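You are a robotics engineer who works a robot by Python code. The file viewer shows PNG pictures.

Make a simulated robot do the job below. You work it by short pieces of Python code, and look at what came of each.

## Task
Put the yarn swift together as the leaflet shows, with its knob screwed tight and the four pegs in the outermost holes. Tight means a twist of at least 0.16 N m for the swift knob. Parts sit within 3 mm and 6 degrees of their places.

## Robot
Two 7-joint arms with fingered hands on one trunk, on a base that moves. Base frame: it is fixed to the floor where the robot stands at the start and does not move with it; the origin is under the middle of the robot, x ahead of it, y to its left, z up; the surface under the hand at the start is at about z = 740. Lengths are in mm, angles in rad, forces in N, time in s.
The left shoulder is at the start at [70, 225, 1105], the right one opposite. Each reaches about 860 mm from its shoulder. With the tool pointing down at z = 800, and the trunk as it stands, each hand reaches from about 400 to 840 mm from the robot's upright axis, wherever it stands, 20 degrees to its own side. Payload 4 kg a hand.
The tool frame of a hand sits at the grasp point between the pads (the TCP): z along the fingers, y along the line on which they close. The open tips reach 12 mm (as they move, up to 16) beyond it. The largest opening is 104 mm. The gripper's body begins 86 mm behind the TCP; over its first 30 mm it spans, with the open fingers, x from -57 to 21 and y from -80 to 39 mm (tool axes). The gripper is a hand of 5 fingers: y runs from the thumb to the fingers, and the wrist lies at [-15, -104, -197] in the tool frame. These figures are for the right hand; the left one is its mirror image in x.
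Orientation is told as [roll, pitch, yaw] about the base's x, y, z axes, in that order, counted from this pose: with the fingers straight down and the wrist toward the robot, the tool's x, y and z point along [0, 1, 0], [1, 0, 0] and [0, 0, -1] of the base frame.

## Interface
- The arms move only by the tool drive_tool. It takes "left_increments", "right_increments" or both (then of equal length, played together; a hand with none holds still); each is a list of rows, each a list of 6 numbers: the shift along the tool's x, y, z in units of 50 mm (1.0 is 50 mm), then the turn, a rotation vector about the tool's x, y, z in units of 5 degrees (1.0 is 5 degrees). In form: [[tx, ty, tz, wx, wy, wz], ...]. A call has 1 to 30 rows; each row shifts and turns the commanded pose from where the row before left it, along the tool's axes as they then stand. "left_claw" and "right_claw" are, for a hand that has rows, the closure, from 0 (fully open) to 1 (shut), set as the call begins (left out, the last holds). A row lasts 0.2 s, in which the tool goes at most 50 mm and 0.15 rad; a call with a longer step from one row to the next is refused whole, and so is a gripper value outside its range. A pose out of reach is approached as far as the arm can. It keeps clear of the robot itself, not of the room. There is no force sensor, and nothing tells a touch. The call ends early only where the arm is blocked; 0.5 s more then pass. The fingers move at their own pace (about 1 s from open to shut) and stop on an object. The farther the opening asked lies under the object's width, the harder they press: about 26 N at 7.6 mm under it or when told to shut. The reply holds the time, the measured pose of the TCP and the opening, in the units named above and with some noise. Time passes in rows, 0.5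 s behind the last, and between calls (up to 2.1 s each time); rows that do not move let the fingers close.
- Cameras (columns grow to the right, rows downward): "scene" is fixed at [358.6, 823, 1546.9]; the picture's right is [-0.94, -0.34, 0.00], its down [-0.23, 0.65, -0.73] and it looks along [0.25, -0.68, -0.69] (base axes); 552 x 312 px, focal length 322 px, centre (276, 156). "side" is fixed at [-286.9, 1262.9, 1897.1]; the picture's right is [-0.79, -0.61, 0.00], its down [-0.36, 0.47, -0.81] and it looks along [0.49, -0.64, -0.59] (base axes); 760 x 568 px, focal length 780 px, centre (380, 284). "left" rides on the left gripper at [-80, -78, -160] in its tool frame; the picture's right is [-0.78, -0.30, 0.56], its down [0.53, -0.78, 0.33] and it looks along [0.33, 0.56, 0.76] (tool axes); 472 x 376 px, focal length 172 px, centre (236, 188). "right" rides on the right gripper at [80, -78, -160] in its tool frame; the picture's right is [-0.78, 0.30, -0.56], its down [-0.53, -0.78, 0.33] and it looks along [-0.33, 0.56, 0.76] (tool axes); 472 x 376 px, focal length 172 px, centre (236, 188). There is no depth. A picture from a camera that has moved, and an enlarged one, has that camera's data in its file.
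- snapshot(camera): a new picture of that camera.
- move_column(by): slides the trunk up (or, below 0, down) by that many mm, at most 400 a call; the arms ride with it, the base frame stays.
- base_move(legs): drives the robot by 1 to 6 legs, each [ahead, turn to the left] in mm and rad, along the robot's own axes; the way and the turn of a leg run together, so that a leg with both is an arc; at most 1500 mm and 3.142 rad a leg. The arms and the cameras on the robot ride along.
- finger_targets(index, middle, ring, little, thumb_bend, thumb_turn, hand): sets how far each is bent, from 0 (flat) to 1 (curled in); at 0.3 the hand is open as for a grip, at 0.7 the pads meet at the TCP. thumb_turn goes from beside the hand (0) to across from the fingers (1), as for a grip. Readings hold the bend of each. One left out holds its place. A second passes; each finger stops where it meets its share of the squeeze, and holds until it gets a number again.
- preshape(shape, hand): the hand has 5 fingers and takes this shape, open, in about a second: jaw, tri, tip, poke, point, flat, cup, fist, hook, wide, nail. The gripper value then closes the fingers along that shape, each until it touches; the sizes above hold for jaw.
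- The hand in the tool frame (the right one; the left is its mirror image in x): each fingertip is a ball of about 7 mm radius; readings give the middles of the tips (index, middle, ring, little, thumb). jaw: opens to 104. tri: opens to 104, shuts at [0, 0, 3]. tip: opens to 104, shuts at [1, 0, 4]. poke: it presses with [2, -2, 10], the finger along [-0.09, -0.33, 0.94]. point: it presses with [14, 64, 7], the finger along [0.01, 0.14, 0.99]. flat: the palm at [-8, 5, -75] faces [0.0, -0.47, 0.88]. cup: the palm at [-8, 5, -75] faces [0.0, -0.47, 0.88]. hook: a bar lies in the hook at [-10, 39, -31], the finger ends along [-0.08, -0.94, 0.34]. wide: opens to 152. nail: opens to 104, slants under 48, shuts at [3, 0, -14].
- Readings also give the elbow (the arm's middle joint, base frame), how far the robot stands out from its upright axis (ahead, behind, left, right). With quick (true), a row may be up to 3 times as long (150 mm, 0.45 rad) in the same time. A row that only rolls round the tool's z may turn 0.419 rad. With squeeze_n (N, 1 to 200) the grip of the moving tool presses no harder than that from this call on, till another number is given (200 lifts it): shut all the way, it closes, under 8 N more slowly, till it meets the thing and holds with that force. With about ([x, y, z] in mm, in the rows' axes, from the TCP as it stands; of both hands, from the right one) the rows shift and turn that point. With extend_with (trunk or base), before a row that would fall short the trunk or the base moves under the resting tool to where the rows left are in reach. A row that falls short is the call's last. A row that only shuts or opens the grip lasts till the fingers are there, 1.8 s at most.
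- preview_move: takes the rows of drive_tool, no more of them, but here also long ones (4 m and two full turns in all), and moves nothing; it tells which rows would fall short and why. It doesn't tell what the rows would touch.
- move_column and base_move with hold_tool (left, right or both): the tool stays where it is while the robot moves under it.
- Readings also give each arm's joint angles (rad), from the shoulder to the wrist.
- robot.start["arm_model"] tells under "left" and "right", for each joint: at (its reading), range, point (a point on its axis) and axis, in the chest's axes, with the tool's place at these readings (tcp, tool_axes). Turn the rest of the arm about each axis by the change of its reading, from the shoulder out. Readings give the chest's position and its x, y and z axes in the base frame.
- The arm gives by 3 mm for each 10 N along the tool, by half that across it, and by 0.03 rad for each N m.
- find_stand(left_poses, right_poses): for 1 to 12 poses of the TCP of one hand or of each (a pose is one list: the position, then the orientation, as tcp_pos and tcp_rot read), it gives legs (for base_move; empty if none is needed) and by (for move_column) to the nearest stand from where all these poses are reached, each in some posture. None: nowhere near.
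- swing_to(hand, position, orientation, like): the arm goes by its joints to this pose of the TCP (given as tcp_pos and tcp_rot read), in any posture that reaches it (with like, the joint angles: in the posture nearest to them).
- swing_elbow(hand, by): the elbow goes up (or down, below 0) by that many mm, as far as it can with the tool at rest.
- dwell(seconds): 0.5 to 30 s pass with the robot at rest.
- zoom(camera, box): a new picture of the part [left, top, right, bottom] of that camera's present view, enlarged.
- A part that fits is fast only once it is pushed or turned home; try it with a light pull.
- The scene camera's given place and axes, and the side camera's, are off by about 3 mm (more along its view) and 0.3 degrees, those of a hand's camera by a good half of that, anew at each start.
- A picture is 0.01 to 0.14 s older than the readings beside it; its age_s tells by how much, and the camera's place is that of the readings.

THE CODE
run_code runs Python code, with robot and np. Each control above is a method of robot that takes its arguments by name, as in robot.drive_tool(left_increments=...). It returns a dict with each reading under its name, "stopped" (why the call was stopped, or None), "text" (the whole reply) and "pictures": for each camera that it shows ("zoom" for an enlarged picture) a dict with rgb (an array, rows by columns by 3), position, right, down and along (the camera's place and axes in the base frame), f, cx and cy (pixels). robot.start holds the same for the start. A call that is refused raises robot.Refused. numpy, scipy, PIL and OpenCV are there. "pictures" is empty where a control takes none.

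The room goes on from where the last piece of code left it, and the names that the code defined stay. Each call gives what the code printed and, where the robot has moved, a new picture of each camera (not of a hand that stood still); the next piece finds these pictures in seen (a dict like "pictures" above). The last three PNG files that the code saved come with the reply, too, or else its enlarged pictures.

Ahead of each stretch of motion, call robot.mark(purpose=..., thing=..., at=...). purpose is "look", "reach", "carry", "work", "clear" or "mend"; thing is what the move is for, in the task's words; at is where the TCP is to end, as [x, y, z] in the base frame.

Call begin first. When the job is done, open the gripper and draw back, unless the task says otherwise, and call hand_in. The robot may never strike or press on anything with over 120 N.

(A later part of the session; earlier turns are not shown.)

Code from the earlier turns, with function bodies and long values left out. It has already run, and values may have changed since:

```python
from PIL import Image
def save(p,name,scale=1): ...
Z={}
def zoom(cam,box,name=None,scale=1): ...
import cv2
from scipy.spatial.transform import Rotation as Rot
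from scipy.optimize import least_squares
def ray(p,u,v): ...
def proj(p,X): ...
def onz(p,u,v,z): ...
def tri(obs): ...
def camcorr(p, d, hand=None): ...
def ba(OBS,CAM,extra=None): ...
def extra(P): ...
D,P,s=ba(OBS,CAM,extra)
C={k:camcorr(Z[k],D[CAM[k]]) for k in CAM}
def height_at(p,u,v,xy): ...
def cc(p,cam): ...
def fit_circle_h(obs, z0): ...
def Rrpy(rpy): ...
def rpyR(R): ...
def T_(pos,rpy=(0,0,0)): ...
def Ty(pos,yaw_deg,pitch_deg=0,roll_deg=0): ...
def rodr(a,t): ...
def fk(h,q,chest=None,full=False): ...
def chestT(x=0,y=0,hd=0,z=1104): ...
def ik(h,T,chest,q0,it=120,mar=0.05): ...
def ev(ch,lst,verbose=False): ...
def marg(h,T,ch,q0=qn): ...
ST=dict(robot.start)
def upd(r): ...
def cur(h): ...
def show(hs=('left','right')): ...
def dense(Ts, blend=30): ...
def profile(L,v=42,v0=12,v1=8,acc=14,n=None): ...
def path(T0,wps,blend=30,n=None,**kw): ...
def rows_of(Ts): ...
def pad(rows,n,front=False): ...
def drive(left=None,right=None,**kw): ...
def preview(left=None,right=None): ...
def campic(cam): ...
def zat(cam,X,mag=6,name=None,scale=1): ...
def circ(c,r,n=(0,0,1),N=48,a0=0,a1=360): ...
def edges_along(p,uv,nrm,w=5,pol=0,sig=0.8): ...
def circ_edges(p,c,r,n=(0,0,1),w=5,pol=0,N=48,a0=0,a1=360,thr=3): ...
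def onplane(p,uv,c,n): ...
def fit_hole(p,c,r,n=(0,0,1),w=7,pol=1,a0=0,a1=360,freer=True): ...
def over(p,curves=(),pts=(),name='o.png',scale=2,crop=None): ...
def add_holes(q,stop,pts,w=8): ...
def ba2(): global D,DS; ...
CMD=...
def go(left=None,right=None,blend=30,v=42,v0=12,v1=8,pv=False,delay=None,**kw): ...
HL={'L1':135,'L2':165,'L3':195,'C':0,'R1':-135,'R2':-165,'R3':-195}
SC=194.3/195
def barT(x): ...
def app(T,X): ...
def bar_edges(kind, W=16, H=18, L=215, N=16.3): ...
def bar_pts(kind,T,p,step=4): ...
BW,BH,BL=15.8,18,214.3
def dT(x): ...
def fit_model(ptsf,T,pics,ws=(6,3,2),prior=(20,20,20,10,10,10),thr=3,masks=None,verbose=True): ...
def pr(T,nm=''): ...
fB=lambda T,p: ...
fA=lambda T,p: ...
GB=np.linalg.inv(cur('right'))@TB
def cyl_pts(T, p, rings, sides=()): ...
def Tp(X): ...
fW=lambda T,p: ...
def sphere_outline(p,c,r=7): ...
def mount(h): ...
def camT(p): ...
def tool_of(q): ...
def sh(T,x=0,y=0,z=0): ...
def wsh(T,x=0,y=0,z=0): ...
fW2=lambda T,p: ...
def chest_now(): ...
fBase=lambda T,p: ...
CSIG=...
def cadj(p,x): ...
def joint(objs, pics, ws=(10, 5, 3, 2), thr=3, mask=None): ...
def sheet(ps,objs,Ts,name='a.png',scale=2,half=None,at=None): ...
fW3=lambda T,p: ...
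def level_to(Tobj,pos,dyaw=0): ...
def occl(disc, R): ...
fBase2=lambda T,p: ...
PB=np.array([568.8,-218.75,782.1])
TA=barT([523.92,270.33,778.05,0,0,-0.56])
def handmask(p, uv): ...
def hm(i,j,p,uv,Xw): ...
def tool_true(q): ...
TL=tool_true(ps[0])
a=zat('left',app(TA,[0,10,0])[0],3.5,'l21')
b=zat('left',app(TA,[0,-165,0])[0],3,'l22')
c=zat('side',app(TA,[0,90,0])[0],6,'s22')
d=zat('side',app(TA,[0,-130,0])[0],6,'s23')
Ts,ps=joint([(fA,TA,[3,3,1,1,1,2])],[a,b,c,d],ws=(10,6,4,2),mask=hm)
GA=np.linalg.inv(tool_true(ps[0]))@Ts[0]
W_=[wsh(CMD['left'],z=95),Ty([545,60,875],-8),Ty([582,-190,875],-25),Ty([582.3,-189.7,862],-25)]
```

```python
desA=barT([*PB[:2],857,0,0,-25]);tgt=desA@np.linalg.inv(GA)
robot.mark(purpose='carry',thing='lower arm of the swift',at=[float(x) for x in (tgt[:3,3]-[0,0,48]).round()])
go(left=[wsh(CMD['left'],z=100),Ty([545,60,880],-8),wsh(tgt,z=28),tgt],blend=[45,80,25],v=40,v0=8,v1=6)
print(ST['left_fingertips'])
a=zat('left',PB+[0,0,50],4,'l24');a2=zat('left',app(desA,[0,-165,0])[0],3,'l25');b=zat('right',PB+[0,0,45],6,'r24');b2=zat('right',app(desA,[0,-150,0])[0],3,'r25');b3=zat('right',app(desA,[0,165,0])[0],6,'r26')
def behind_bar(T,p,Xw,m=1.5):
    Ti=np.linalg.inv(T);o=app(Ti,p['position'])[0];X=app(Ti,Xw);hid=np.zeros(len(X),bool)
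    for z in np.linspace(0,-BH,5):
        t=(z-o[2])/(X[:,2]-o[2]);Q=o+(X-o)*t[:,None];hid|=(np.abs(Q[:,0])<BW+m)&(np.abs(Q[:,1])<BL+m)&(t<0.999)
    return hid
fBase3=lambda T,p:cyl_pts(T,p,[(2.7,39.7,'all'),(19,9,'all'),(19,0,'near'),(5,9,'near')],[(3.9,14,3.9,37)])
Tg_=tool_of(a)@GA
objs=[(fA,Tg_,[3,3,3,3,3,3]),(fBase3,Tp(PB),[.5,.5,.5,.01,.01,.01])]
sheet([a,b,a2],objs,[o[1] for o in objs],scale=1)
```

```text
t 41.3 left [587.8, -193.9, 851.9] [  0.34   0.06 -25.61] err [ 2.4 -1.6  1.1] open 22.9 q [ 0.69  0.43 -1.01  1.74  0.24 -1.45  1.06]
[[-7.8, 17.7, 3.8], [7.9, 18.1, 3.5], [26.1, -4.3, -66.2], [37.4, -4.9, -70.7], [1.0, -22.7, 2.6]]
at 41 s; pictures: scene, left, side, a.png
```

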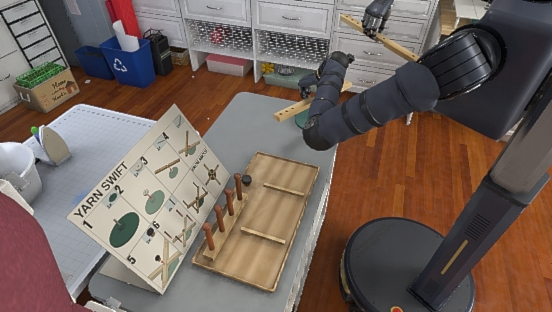

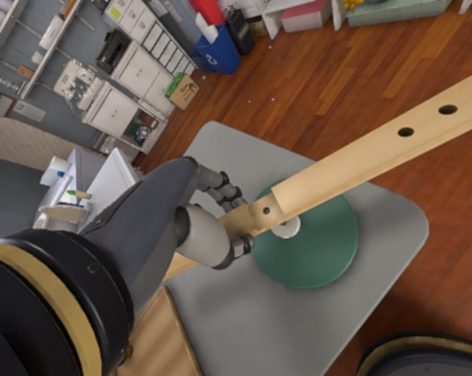

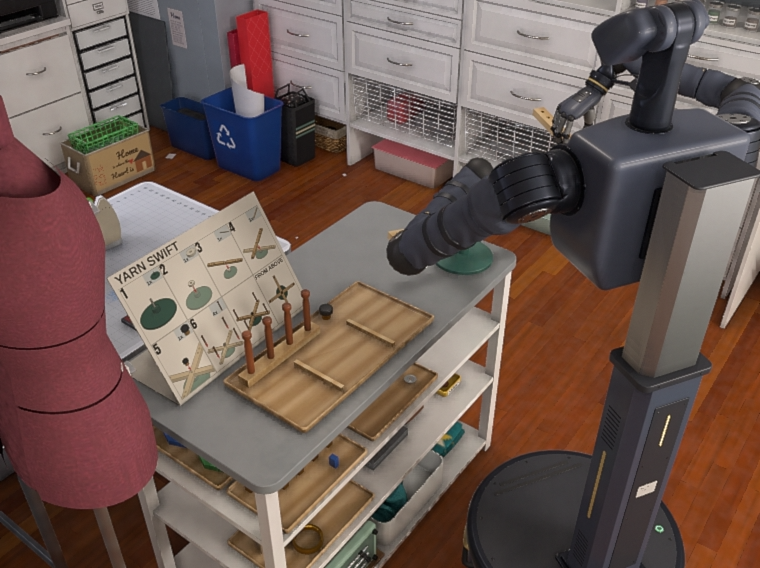

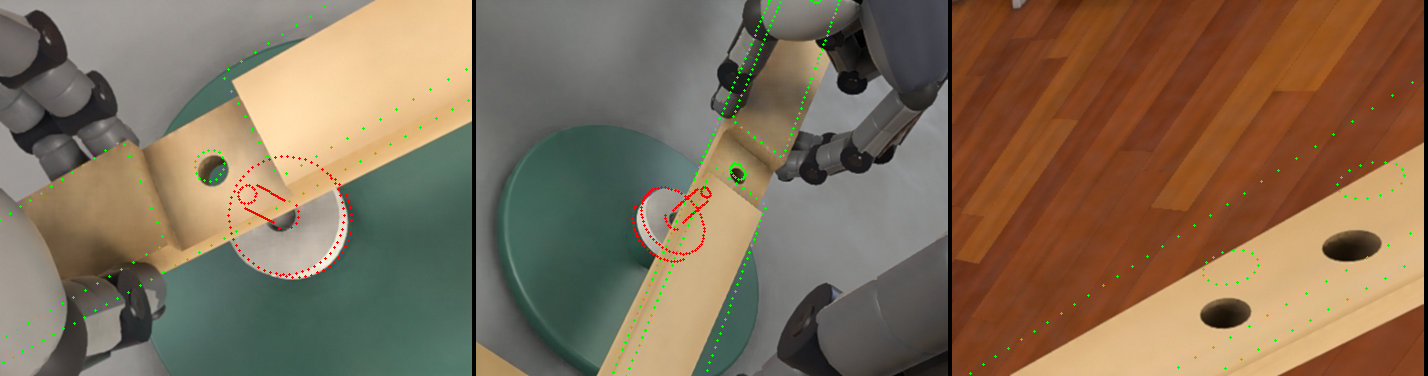

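```python
DR,DZ,DF=77.0,-29.5,3.0
def torus_pts(T,p,Rc,zc,f,N=120,lo=0.15):
    o=(np.linalg.inv(T)@np.r_[p['position'],1])[:3];X=[];Tg=[]
    for a in np.linspace(0,2*np.pi,N,endpoint=False):
        er=np.array([np.cos(a),np.sin(a),0]);c=er*Rc+[0,0,zc];v=o-c
        ph=np.arctan2(-v@er,v[2])
        if ph>lo*0:
            X.append(c+f*(np.cos(ph)*er+np.array([0,0,np.sin(ph)])));Tg.append([-er[1],er[0],0])
    return np.array(X),np.array(Tg)
# calibrate the disc on earlier pictures
CSIG['left']=[1.5,1.5,1.5,.2,.2,.2]
cal=[]
for k in ('l14','l15','r14','r15','r17','r5','c5'):
    q=C[k]
    if k in('r5','c5'): q=camcorr(Z[k],D[q['cam']]+(DS[('right',1)] if k=='r5' else 0));q['raw']=Z[k];q['cam']=C[k]['cam']
    _,pp=joint([(fBase if k!='r17' else fBase2,Tp(PB),[.01,.01,.01,.001,.001,.001])],[q],ws=(9,5,3,2));cal.append(pp[0])
for w in(8,4,2):
    M=[]
    for p in cal:
        X,Tg=torus_pts(Tp(PB),p,DR,DZ,DF);uv=proj(p,X+PB);tg=proj(p,X+PB+.01*Tg)-uv;nr=np.stack([tg[:,1],-tg[:,0]],1);nr/=np.linalg.norm(nr,axis=1)[:,None]
        e,st=edges_along(p,uv,nr,w);ok=(st>6)
        if p['cam'] in('left','right'): ok&=handmask(p,uv)
        M.append((p,X[ok],nr[ok],e[ok]))
    f=lambda x:np.concatenate([((proj(p,X+PB+x[0]*X*[1,1,0]/80+[0,0,x[1]])-e)*nr).sum(1) for p,X,nr,e in M if len(X)>1])
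    s=least_squares(f,[0,0],loss='cauchy',f_scale=.6);DR+=s.x[0];DZ+=s.x[1];print(DR,DZ,np.median(np.abs(s.fun)),len(s.fun))
def cat(*a): 
    a=[x for x in a if len(x[0])];return np.vstack([x[0] for x in a]),np.vstack([x[1] for x in a])
fBase4=lambda T,p:cat(fBase3(T,p),torus_pts(T,p,DR,DZ,DF))
def init_bar(T,ob):
    s=least_squares(lambda x:np.r_[np.concatenate([proj(p,app(T@dT(x),[0,HL[n]*SC,z]))-uv for p,n,z,uv in ob]),x[:3]/2,x[3]/10,x[4]*3,x[5]/5],np.zeros(6));print(s.x,np.abs(s.fun).max());return T@dT(s.x)
T0=init_bar(Tg_,[(a,'C',-9,(213,171)),(a2,'R1',0,(273,313)),(a2,'R2',0,(400,245)),(b,'C',-9,(261,176))])
def mk(Tbar):
    def m(i,j,p,uv,Xw):
        ok=hm(i,j,p,uv,Xw)
        return ok if i==0 else ok&~behind_bar(Tbar,p,Xw)
    return m
a3=zat('left',PB,3,'l27')
objs=[(fA,T0,[3,3,3,3,3,3]),(fBase4,Tp(PB),[.3,.3,.3,.01,.01,.01])]
Ts,ps=joint(objs,[a,b,a2,b2,b3,a3],ws=(9,6,3,2),mask=mk(T0));pr(Ts[0],'A');pr(Ts[1],'base')
sheet(ps[:4],objs,Ts,scale=1)
```

```text
[(0, 'left', 87, 0.28)]
cam adj {'left': [0.15, -0.44, 1.31, -0.22, -0.11, -0.02]}
[(0, 'left', 92, 0.29)]
cam adj {'left': [0.63, -0.53, 0.33, -0.18, -0.11, -0.02]}
[(0, 'right', 103, 0.23)]
cam adj {'right': [-0.43, 0.68, -1.03, -0.01, 0.11, 0.09]}
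[(0, 'right', 100, 0.22)]
cam adj {'right': [-0.47, 0.56, -0.88, -0.01, 0.12, 0.08]}
[(0, 'right', 47, 0.04)]
cam adj {'right': [-0.78, 0.33, -0.55, -0.02, 0.12, 0.09]}
[(0, 'right', 86, 0.26)]
cam adj {'right': [-0.32, -0.47, 0.04, -0.02, -0.12, -0.05]}
[(0, 'scene', 110, 0.3)]
cam adj {'scene': [0.03, -0.04, 0.06, -0.0, -0.0, 0.0]}
76.58109981891725 -30.541268139403382 0.31794561765498414 305
76.5783693365039 -30.515770421790133 0.27035710260293777 309
76.58009371422251 -30.49285621657807 0.26981586112098277 278
[ 0.25  0.13 -3.81  5.13 -0.   -1.45] 2.386068661089098
[(0, 'left', 66, 0.24), (1, 'left', 65, 0.17), (0, 'right', 130, 0.31), (1, 'right', 74, 0.22), (0, 'left', 76, 0.48), (0, 'right', 175, 0.39), (1, 'right', 71, 0.23), (0, 'right', 68, 0.26), (1, 'right', 11, 0.21), (0, 'left', 87, 0.24), (1, 'left', 83, 0.27)]
cam adj {'left': [-0.55, -1.73, 0.78, 0.14, 0.08, -0.02], 'right': [-0.34, 0.19, -2.22, 0.16, 0.11, 0.02]}
A [ 569.56 -222.01  853.18] roll,pitch,yaw [  0.78   5.42 -26.14]
base [ 568.85 -218.68  782.15] roll,pitch,yaw [ 0. -0. -0.]
at 41 s; pictures: a.png
```

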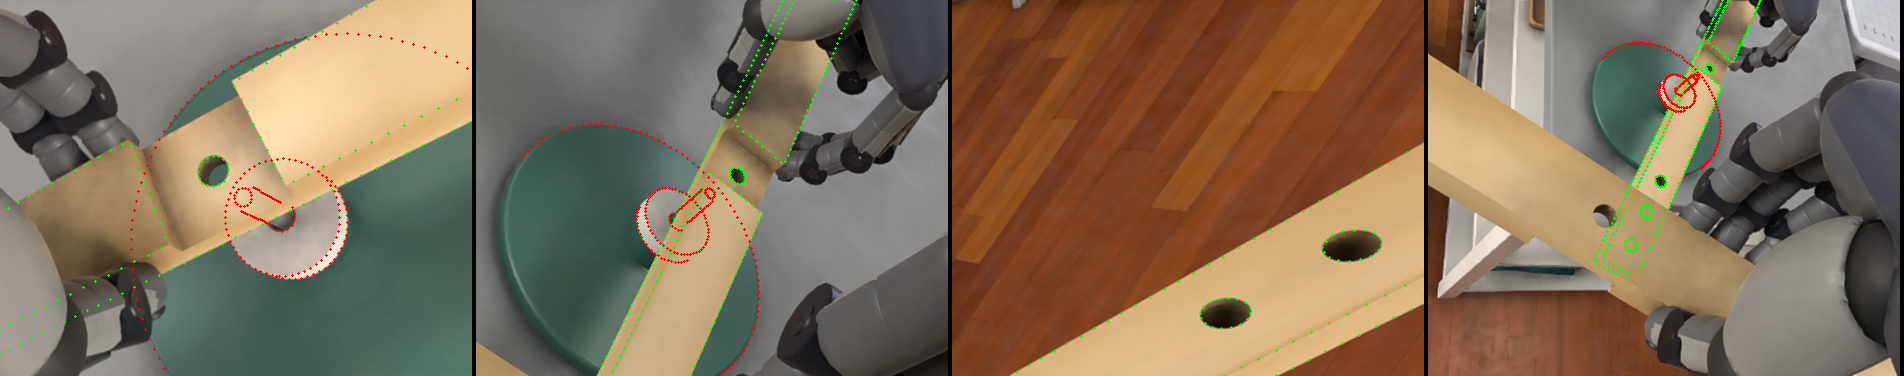

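```python
des=level_to(Ts[0],[*PB[:2],845]);tgt=des@np.linalg.inv(Ts[0])@CMD['left']
go(left=[tgt],v=10,v0=6,v1=4)
def measA(des):
    a=zat('left',PB+[0,0,40],4);a2=zat('left',app(des,[0,-165,0])[0],3);b=zat('right',PB+[0,0,35],6);b3=zat('right',app(des,[0,165,0])[0],6);a3=zat('left',PB,2.6);b2=zat('right',app(des,[0,-110,0])[0],6)
    def m(i,j,p,uv,Xw):
        ok=mk(des)(i,j,p,uv,Xw)
        if p['cam']=='right': ok&=~behind_bar(tool_of(p)@GB,p,Xw,6)
        return ok
    objs=[(fA,des,[3,3,3,3,3,3]),(fBase4,Tp(PB),[.3,.3,.3,.01,.01,.01])]
    Ts,ps=joint(objs,[a,b,a2,b2,b3,a3],ws=(12,7,4,2),mask=m);pr(Ts[0],'A');pr(Ts[1],'base')
    print('hole bottom - pin',app(Ts[0],[0,0,-18])[0]-Ts[1][:3,3]-[0,0,39.7])
    sheet(ps[:4],objs,Ts,scale=1);return Ts,ps
Ts,ps=measA(des)
```

```text
t 42.5 left [586.6, -189.7, 838.3] [ -4.93  -0.63 -25.61] err [ 2.1 -0.3 -1.2] open 22.2 q [ 0.64  0.47 -0.97  1.76  0.25 -1.33  1.09]
[(0, 'left', 74, 0.21), (1, 'left', 62, 0.16), (0, 'right', 154, 0.29), (1, 'right', 66, 0.27), (0, 'left', 88, 0.63), (0, 'right', 112, 0.31), (1, 'right', 38, 0.23), (0, 'right', 82, 0.32), (1, 'right', 17, 0.3), (0, 'left', 98, 0.24), (1, 'left', 97, 0.28)]
cam adj {'left': [0.64, -1.16, 0.26, 0.17, 0.02, -0.03], 'right': [-0.07, 0.61, -3.6, 0.17, 0.02, 0.06]}
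A [ 567.72 -218.31  844.99] roll,pitch,yaw [ -0.08   0.   -27.1 ]
base [ 568.79 -218.73  782.23] roll,pitch,yaw [ 0. -0. -0.]
hole bottom - pin [-1.05  0.41  5.06]
at 43 s; pictures: scene, left, side, a.png
```

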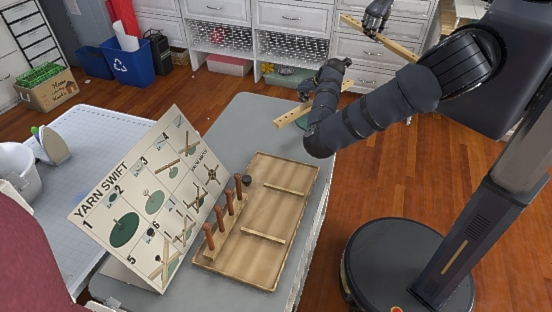

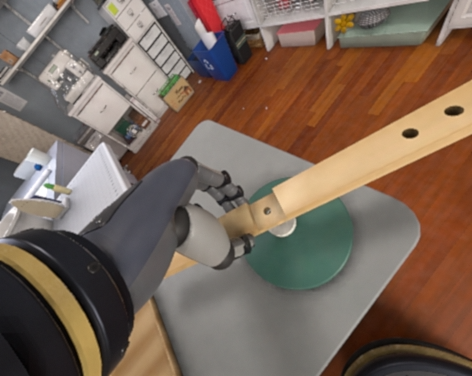

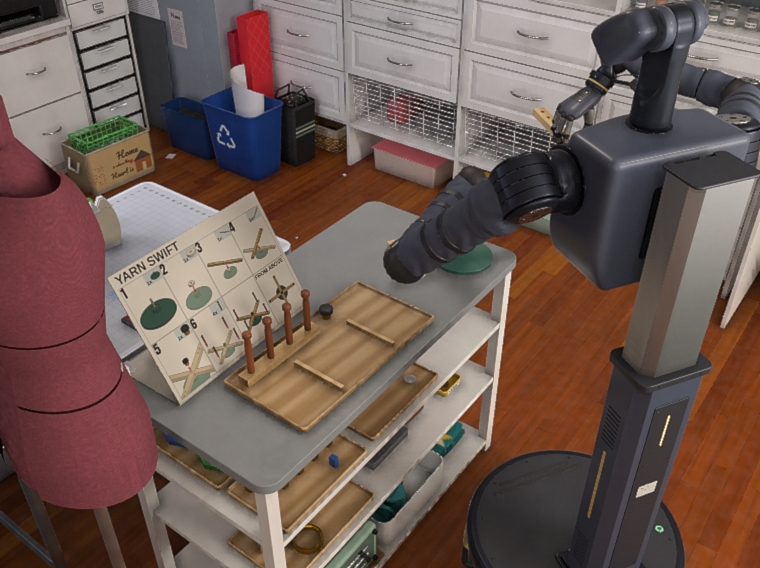

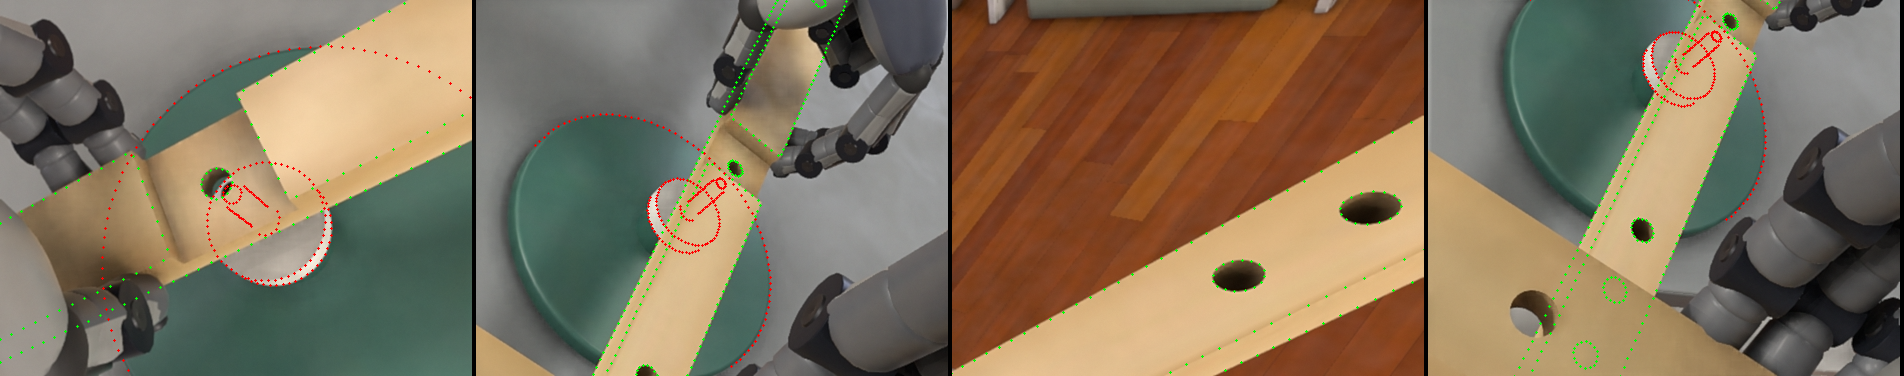

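```python
d=Ts[1][:3,3]-app(Ts[0],[0,0,-18])[0];T=wsh(CMD['left'],d[0],d[1],0)
go(left=[wsh(T,z=-1),wsh(T,z=-15)],v=4,v0=3,v1=3,blend=1)
print(ST['left_fingertips'])
des=wsh(Ts[0],d[0],d[1],-15)
Ts,ps=measA(des)
```

```text
t 43.6 left [586.2, -190.2, 823.1] [ -4.81  -0.63 -25.61] err [ 0.6 -0.4 -1.4] open 22.1 q [ 0.62  0.47 -0.98  1.73  0.23 -1.3   1.09]
[[-10.3, 17.4, 3.6], [7.9, 18.1, 3.5], [26.1, -4.3, -66.2], [37.4, -4.9, -70.7], [-1.7, -22.4, 3.7]]
[(0, 'left', 72, 0.17), (1, 'left', 58, 0.2), (0, 'right', 150, 0.25), (1, 'right', 61, 0.28), (0, 'left', 71, 0.18), (0, 'right', 107, 0.27), (1, 'right', 32, 0.3), (0, 'right', 74, 0.29), (1, 'right', 18, 0.34), (0, 'left', 97, 0.19), (1, 'left', 83, 0.28)]
cam adj {'left': [-0.81, -2.52, -0.64, 0.01, -0.18, 0.03], 'right': [0.68, 2.26, -2.8, 0.05, 0.12, 0.02]}
A [ 567.53 -219.64  830.49] roll,pitch,yaw [ -0.5    0.35 -24.96]
base [ 568.82 -218.73  782.23] roll,pitch,yaw [ 0. -0. -0.]
hole bottom - pin [-1.1  -0.88 -9.45]
at 44 s; pictures: scene, left, side, a.png
```

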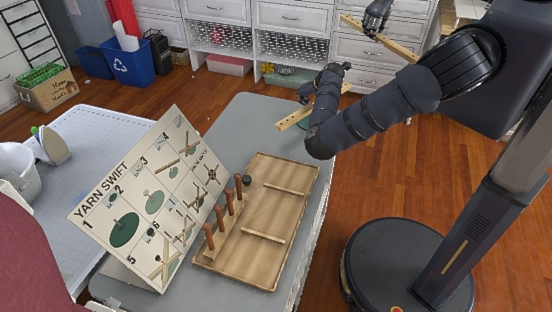

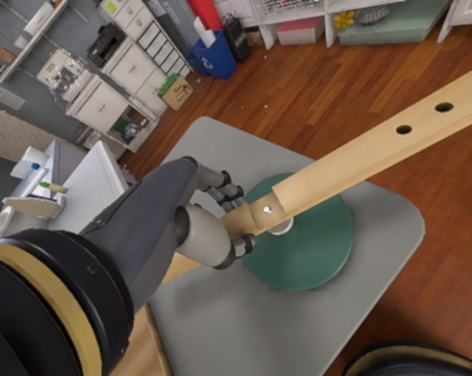

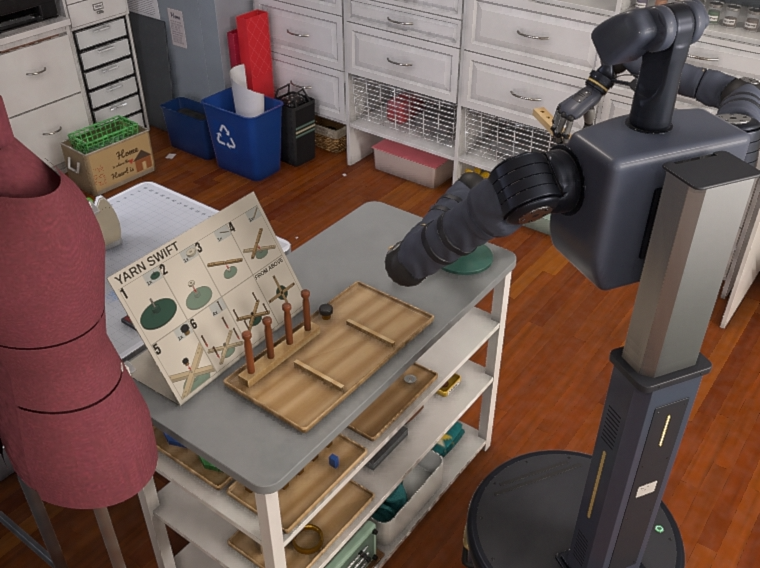

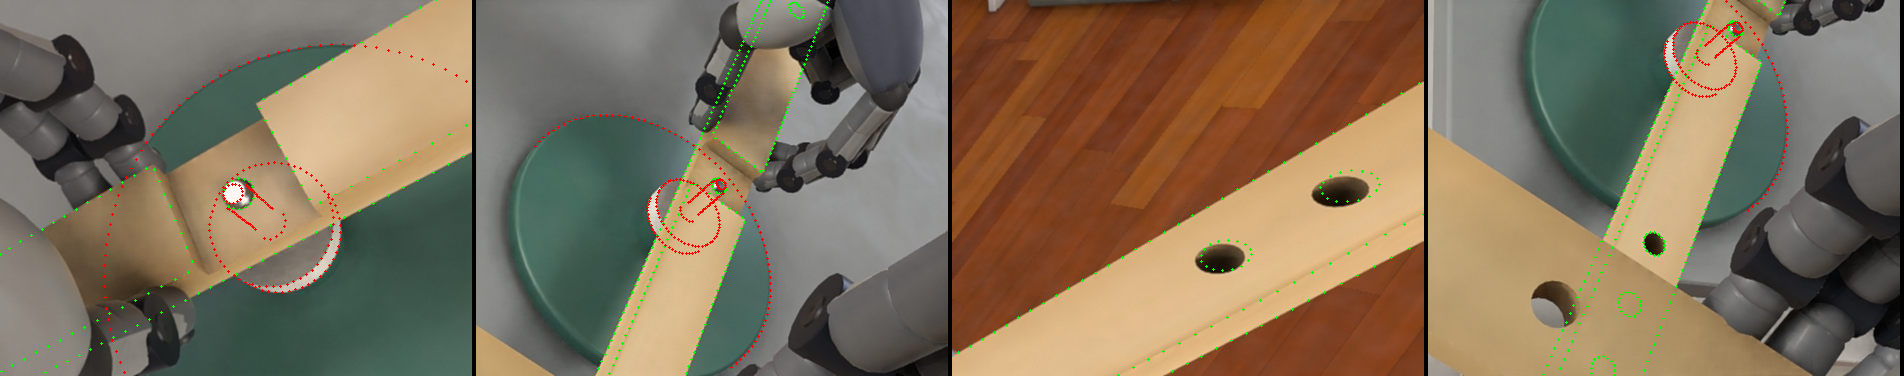

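```python
go(left=[wsh(CMD['left'],z=-21.5)],v=7,v0=4,v1=3)
print(ST['left_fingertips'])
des=wsh(Ts[0],1,0.7,-21.3)
Ts,ps=measA(des)
```

```text
t 44.9 left [588.0, -192.1, 815.0] [ -5.44  -1.15 -25.73] err [ 2.4 -2.3 12. ] open 23.7 q [ 0.6   0.46 -0.98  1.69  0.21 -1.25  1.09]
[[-8.2, 16.9, 3.2], [8.4, 16.5, 3.1], [26.1, -4.3, -66.2], [37.4, -4.9, -70.7], [0.7, -23.2, 3.7]]
[(0, 'left', 17, 0.03), (1, 'left', 49, 0.24), (0, 'right', 67, 0.26), (1, 'right', 65, 0.27), (0, 'left', 29, 0.03), (0, 'right', 39, 0.08), (1, 'right', 31, 0.26), (0, 'right', 47, 0.51), (1, 'right', 37, 0.28), (0, 'left', 34, 0.02), (1, 'left', 77, 0.26)]
cam adj {'left': [-0.9, -0.94, 1.03, 0.12, -0.21, -0.18], 'right': [-0.43, -0.87, -0.85, 0.16, 0.08, 0.11]}
A [ 568.7  -216.36  810.61] roll,pitch,yaw [ 10.13   1.31 -23.09]
base [ 568.85 -218.7   782.08] roll,pitch,yaw [ 0. -0.  0.]
hole bottom - pin [ -2.9    3.96 -28.89]
at 45 s; pictures: scene, left, side, a.png
```

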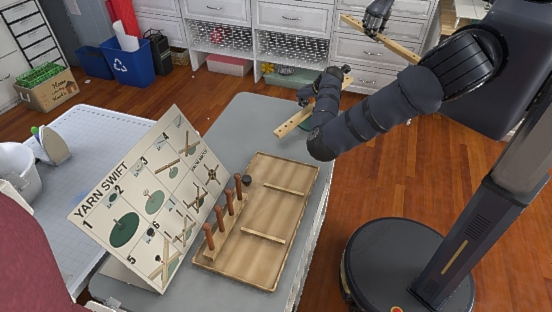

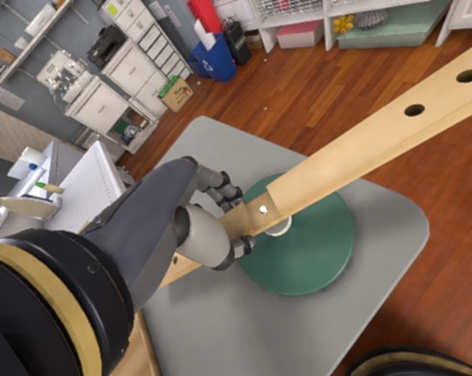

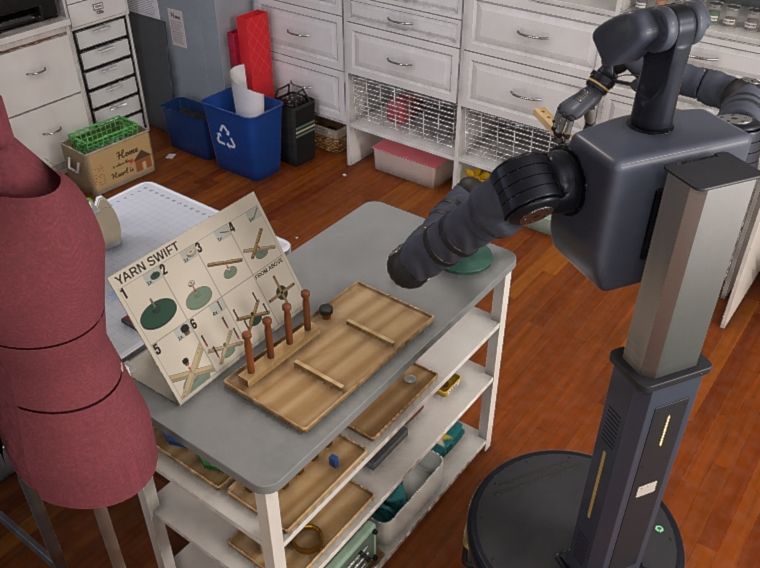

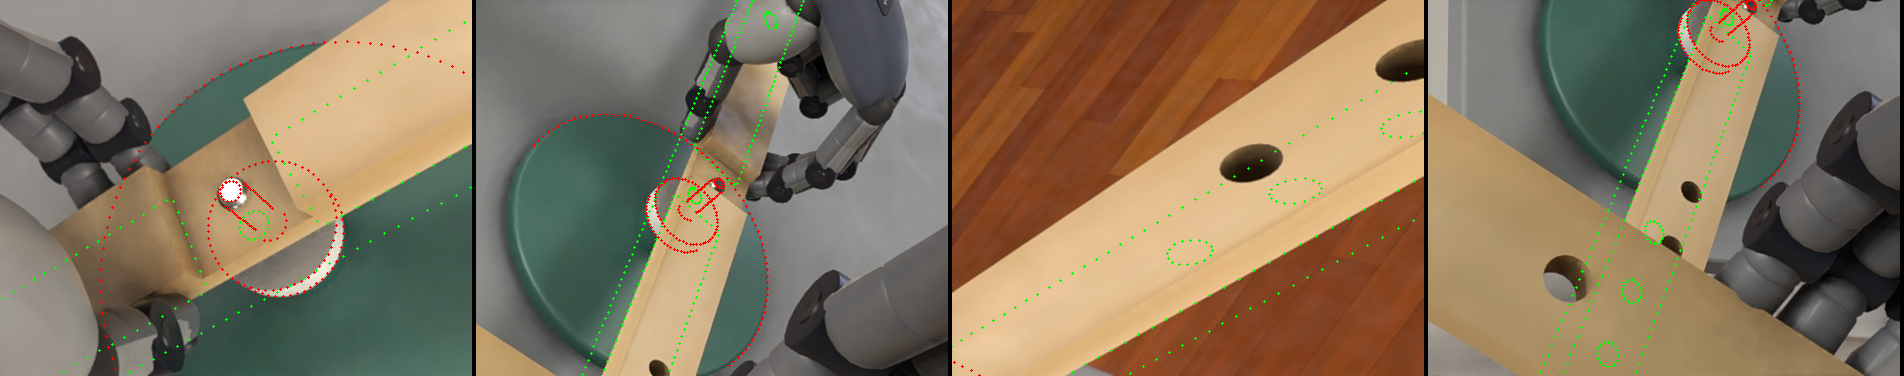

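```python
a,b,a2,b2,b3,a3=ps
T0=barT([568.8,-218.7,828,0,-5,-24])
T0=init_bar(T0,[(a,'C',-9,(234,194)),(a2,'R1',0,(299,163)),(a2,'R2',0,(453,62)),(b2,'R1',0,(263,191)),(b2,'R2',0,(242,244))])
Ts,ps=measA(T0)
TL=tool_true(ps[0]);print(TL[:3,3],np.degrees(rpyR(TL[:3,:3])),CMD['left'][:3,3],np.degrees(rpyR(CMD['left'][:3,:3])));print(np.linalg.inv(TL)@Ts[0])
q=zat('left',PB+[0,0,35],6);save(q,'b.png',2)
```

```text
[ 0.12  1.78  0.04 -3.71 -0.04 -2.32] 4.121259943763391
[(0, 'left', 57, 0.17), (1, 'left', 54, 0.21), (0, 'right', 188, 0.26), (1, 'right', 57, 0.27), (0, 'left', 60, 0.65), (0, 'right', 139, 0.27), (1, 'right', 33, 0.27), (0, 'right', 119, 0.26), (1, 'right', 30, 0.27), (0, 'left', 86, 0.25), (1, 'left', 80, 0.27)]
cam adj {'left': [-0.79, -1.27, 1.3, 0.14, -0.16, -0.05], 'right': [0.65, 0.47, -3.57, 0.28, 0.09, 0.01]}
A [ 569.55 -217.29  829.05] roll,pitch,yaw [ -0.34  -8.55 -26.46]
base [ 568.81 -218.72  782.18] roll,pitch,yaw [ 0. -0. -0.]
hole bottom - pin [ -0.36  -1.02 -10.63]
[ 586.74 -193.88  814.66] [ -5.22  -1.21 -25.83] [ 585.58 -189.77  802.96] [ -5.1   -0.36 -25.83]
[[ -0.01   1.     0.06 -29.77]
 [  1.     0.01   0.02  -4.97]
 [  0.02   0.06  -1.   -11.83]
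 [  0.     0.     0.     1.  ]]
at 45 s; pictures: a.png, b.png
```

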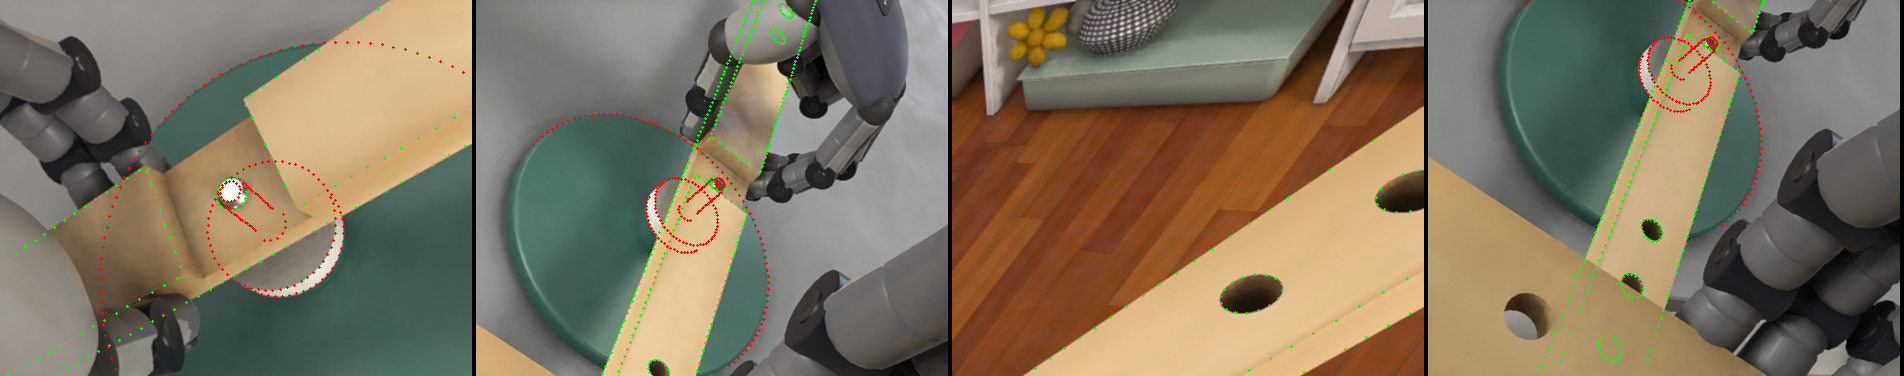

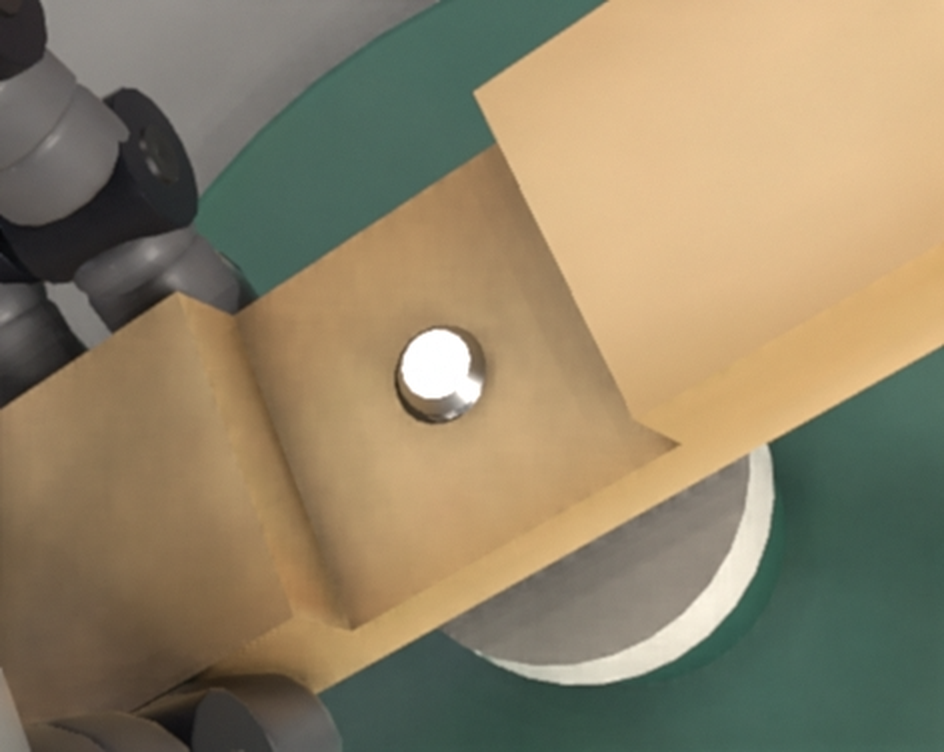

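```python
robot.mark(purpose='mend',thing='lower arm of the swift',at=[586,-190,822])
go(left=[wsh(CMD['left'],z=19.5)],v=8,v0=5,v1=3)
print(ST['left_fingertips'])
def blob(p,X,rad=60):
    # centre of the dark hole nearest to where X is expected
    g=np.asarray(p['rgb'],float).mean(2);u,v=proj(p,X)
    m=(g<0.42*np.percentile(g,85)).astype(np.uint8)
    n,lab,st,ce=cv2.connectedComponentsWithStats(m);best=None
    for i in range(1,n):
        x,y,w,h,ar=st[i]
        if 60<ar<6000 and ar/(w*h)>0.55 and x>0 and y>0 and x+w<g.shape[1] and y+h<g.shape[0]:
            dd=np.hypot(*(ce[i]-[u,v]))
            if dd<rad and(best is None or dd<best[0]):best=(dd,ce[i]+.5)
    return None if best is None else best[1]
a=zat('left',PB+[0,0,40],4);a2=zat('left',app(Ts[0],[0,-150,0])[0],2.2);b2=zat('right',app(Ts[0],[0,-110,0])[0],6)
Image.fromarray(np.hstack([p['rgb'] for p in(a,a2,b2)])).save('a.png')
```

```text
t 45.7 left [585.8, -189.6, 820.4] [ -4.98  -0.57 -25.55] err [ 0.2  0.2 -2.1] open 22.9 q [ 0.62  0.47 -0.99  1.72  0.23 -1.28  1.1 ]
[[-7.5, 18.1, 4.7], [8.4, 16.5, 3.1], [26.1, -4.3, -66.2], [37.4, -4.9, -70.7], [0.0, -22.8, 2.6]]
at 46 s; pictures: scene, left, side, a.png
```

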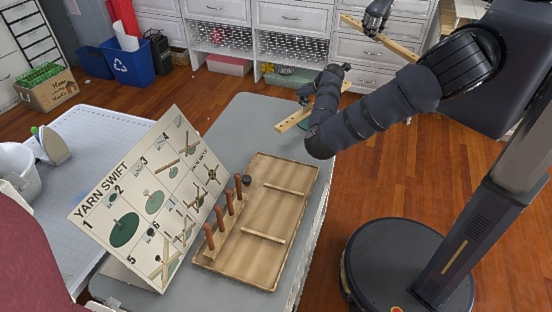

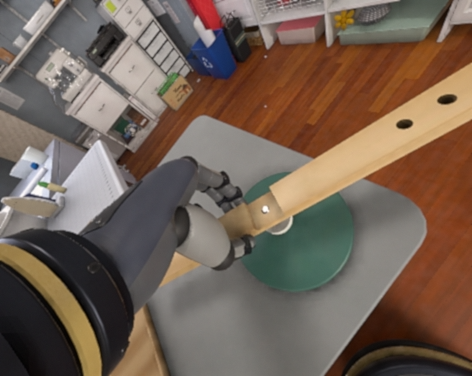

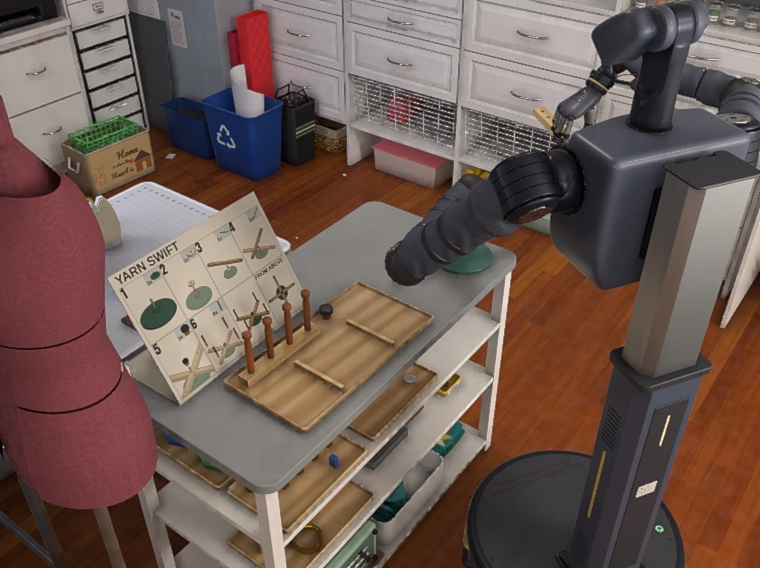

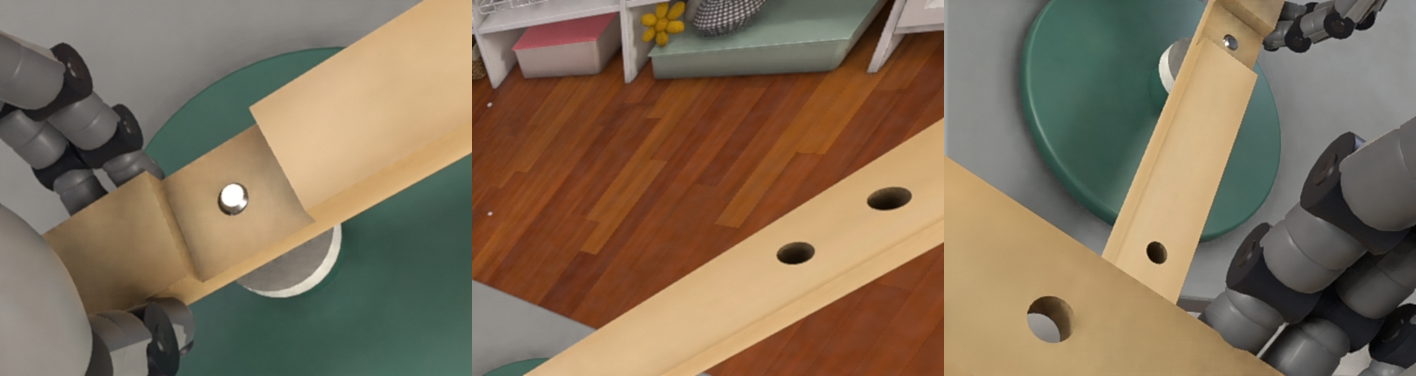

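```python
T0=init_bar(barT([568.8,-218.7,830,0,-1,-25]),[(a,'C',-9,(234,199.5)),(a2,'R1',0,(324,253)),(a2,'R2',0,(417,198)),(b2,'R1',0,(213,252)),(b2,'C',-9,(286,42))])
Ts,ps=measA(T0)
TL=tool_true(ps[0]);print(TL[:3,3],np.degrees(rpyR(TL[:3,:3])),CMD['left'][:3,3],np.degrees(rpyR(CMD['left'][:3,:3])));print(np.linalg.inv(TL)@Ts[0])
q=zat('left',PB+[0,0,39],6);q2=zat('right',PB+[0,0,39],6)
def crop(p,X,h,s):
    u,v=proj(p,X);u,v=int(u),int(v);return cv2.resize(np.asarray(p['rgb'])[max(v-h,0):v+h,max(u-h,0):u+h].astype(np.uint8),(s,s),interpolation=cv2.INTER_CUBIC)
Image.fromarray(np.hstack([crop(q,PB+[0,0,39],45,540),crop(q2,PB+[0,0,39],25,540),crop(C['l17'],PB+[0,0,30],60,540)])).save('b.png')
```

```text
[ 0.18  1.14 -0.12 -0.04 -0.    0.57] 0.5687421087555631
[(0, 'left', 70, 0.2), (1, 'left', 56, 0.21), (0, 'right', 149, 0.21), (1, 'right', 62, 0.27), (0, 'left', 91, 0.58), (0, 'right', 112, 0.3), (1, 'right', 35, 0.28), (0, 'right', 79, 0.18), (1, 'right', 20, 0.37), (0, 'left', 96, 0.23), (1, 'left', 80, 0.27)]
cam adj {'left': [-1.35, -0.73, 0.03, 0.08, -0.06, -0.09], 'right': [1.48, 0.64, -3.81, 0.22, 0.05, 0.0]}
A [ 568.57 -218.11  829.93] roll,pitch,yaw [  0.63  -1.11 -24.68]
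base [ 568.8  -218.74  782.25] roll,pitch,yaw [ 0. -0. -0.]
hole bottom - pin [ -0.56   0.4  -10.01]
[ 585.42 -192.2   820.85] [ -4.76  -0.59 -25.8 ] [ 585.58 -189.77  822.46] [ -5.1   -0.36 -25.83]
[[  0.02   1.    -0.06 -31.31]
 [  1.    -0.02   0.02  -3.8 ]
 [  0.02  -0.06  -1.    -6.54]
 [  0.     0.     0.     1.  ]]
at 46 s; pictures: a.png, b.png
```

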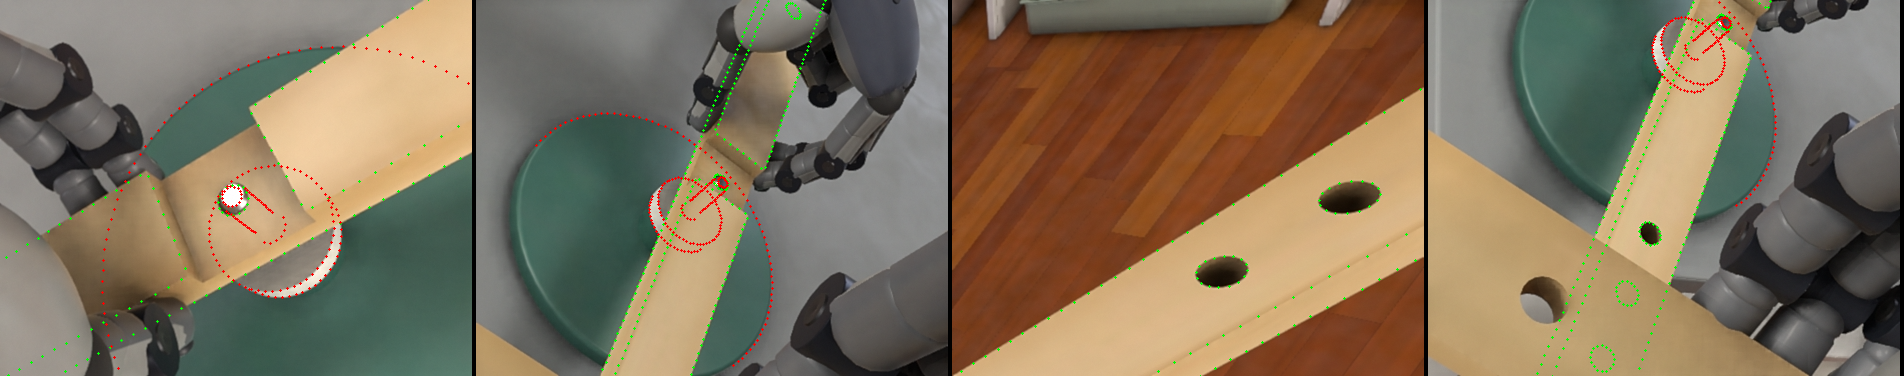

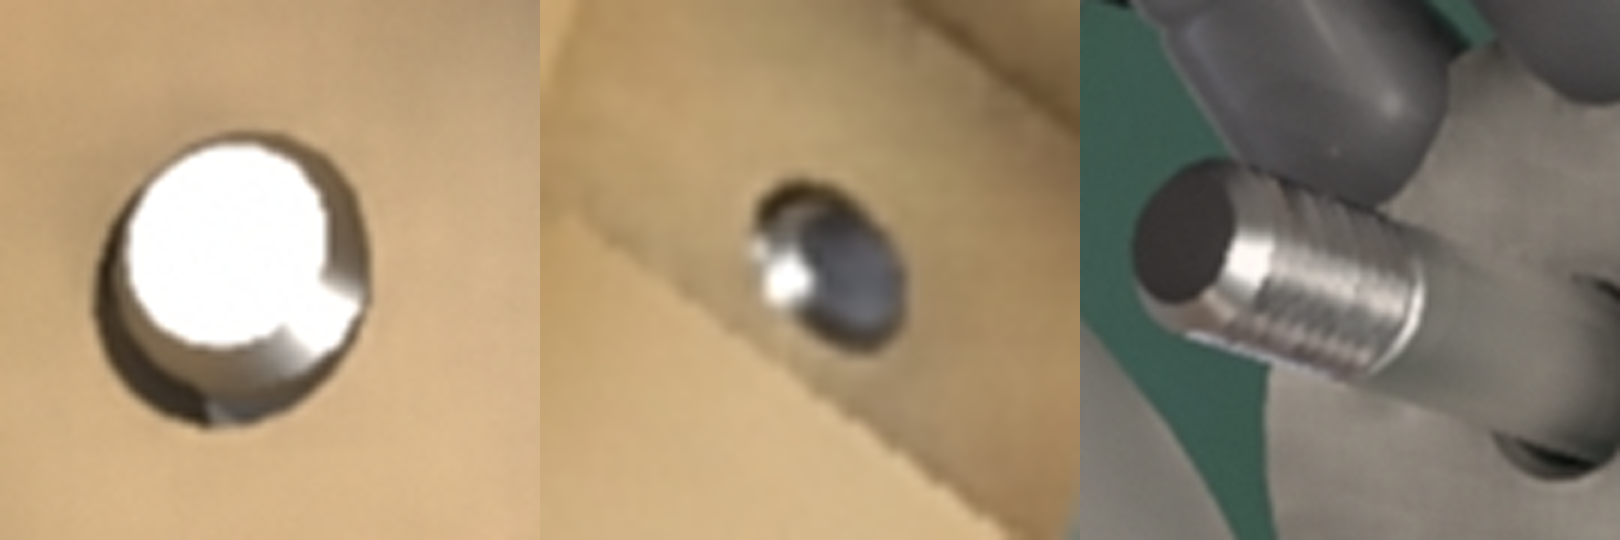

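```python
def steps(h,ds,**kw):
    Tl=[CMD[h]]
    for d in ds: Tl.append(wsh(Tl[-1],*d))
    r=drive(**{h:rows_of(Tl)},**kw);CMD[h]=Tl[-1]
    print('t',ST['t'],h,ST[h+'_tcp_pos'],np.degrees(ST[h+'_tcp_rot']).round(2),'err',(cur(h)[:3,3]-CMD[h][:3,3]).round(1),'open',ST[h+'_opening'])
steps('left',[(0.3,-0.75,0),(0,0,0),(0.3,0,-0.6),(-0.4,-0.2,-0.7),(0.1,0.1,-0.7)])
Ts,ps=measA(wsh(Ts[0],0.2,-0.4,-1.5))
q=zat('left',PB+[0,0,39],6);q2=zat('right',PB+[0,0,39],6)
Image.fromarray(np.hstack([crop(q,PB+[0,0,39],45,400),crop(q2,PB+[0,0,39],25,400)])).save('b.png')
```

```text
t 47.1 left [588.3, -191.8, 820.4] [ -4.98  -0.69 -25.55] err [ 2.4 -1.2 -0.1] open 22.5
[(0, 'left', 67, 0.17), (1, 'left', 52, 0.19), (0, 'right', 154, 0.23), (1, 'right', 57, 0.26), (0, 'left', 64, 0.16), (0, 'right', 124, 0.22), (1, 'right', 33, 0.3), (0, 'right', 91, 0.27), (1, 'right', 20, 0.49), (0, 'left', 94, 0.16), (1, 'left', 78, 0.25)]
cam adj {'left': [-1.22, -0.95, -0.69, 0.13, -0.13, -0.01], 'right': [1.43, 1.56, -2.76, 0.08, 0.08, 0.0]}
A [ 569.36 -218.37  831.21] roll,pitch,yaw [  0.4   -4.24 -25.74]
base [ 568.79 -218.78  782.21] roll,pitch,yaw [ 0. -0. -0.]
hole bottom - pin [-0.12 -0.73 -8.65]
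at 47 s; pictures: scene, side, a.png, b.png
```

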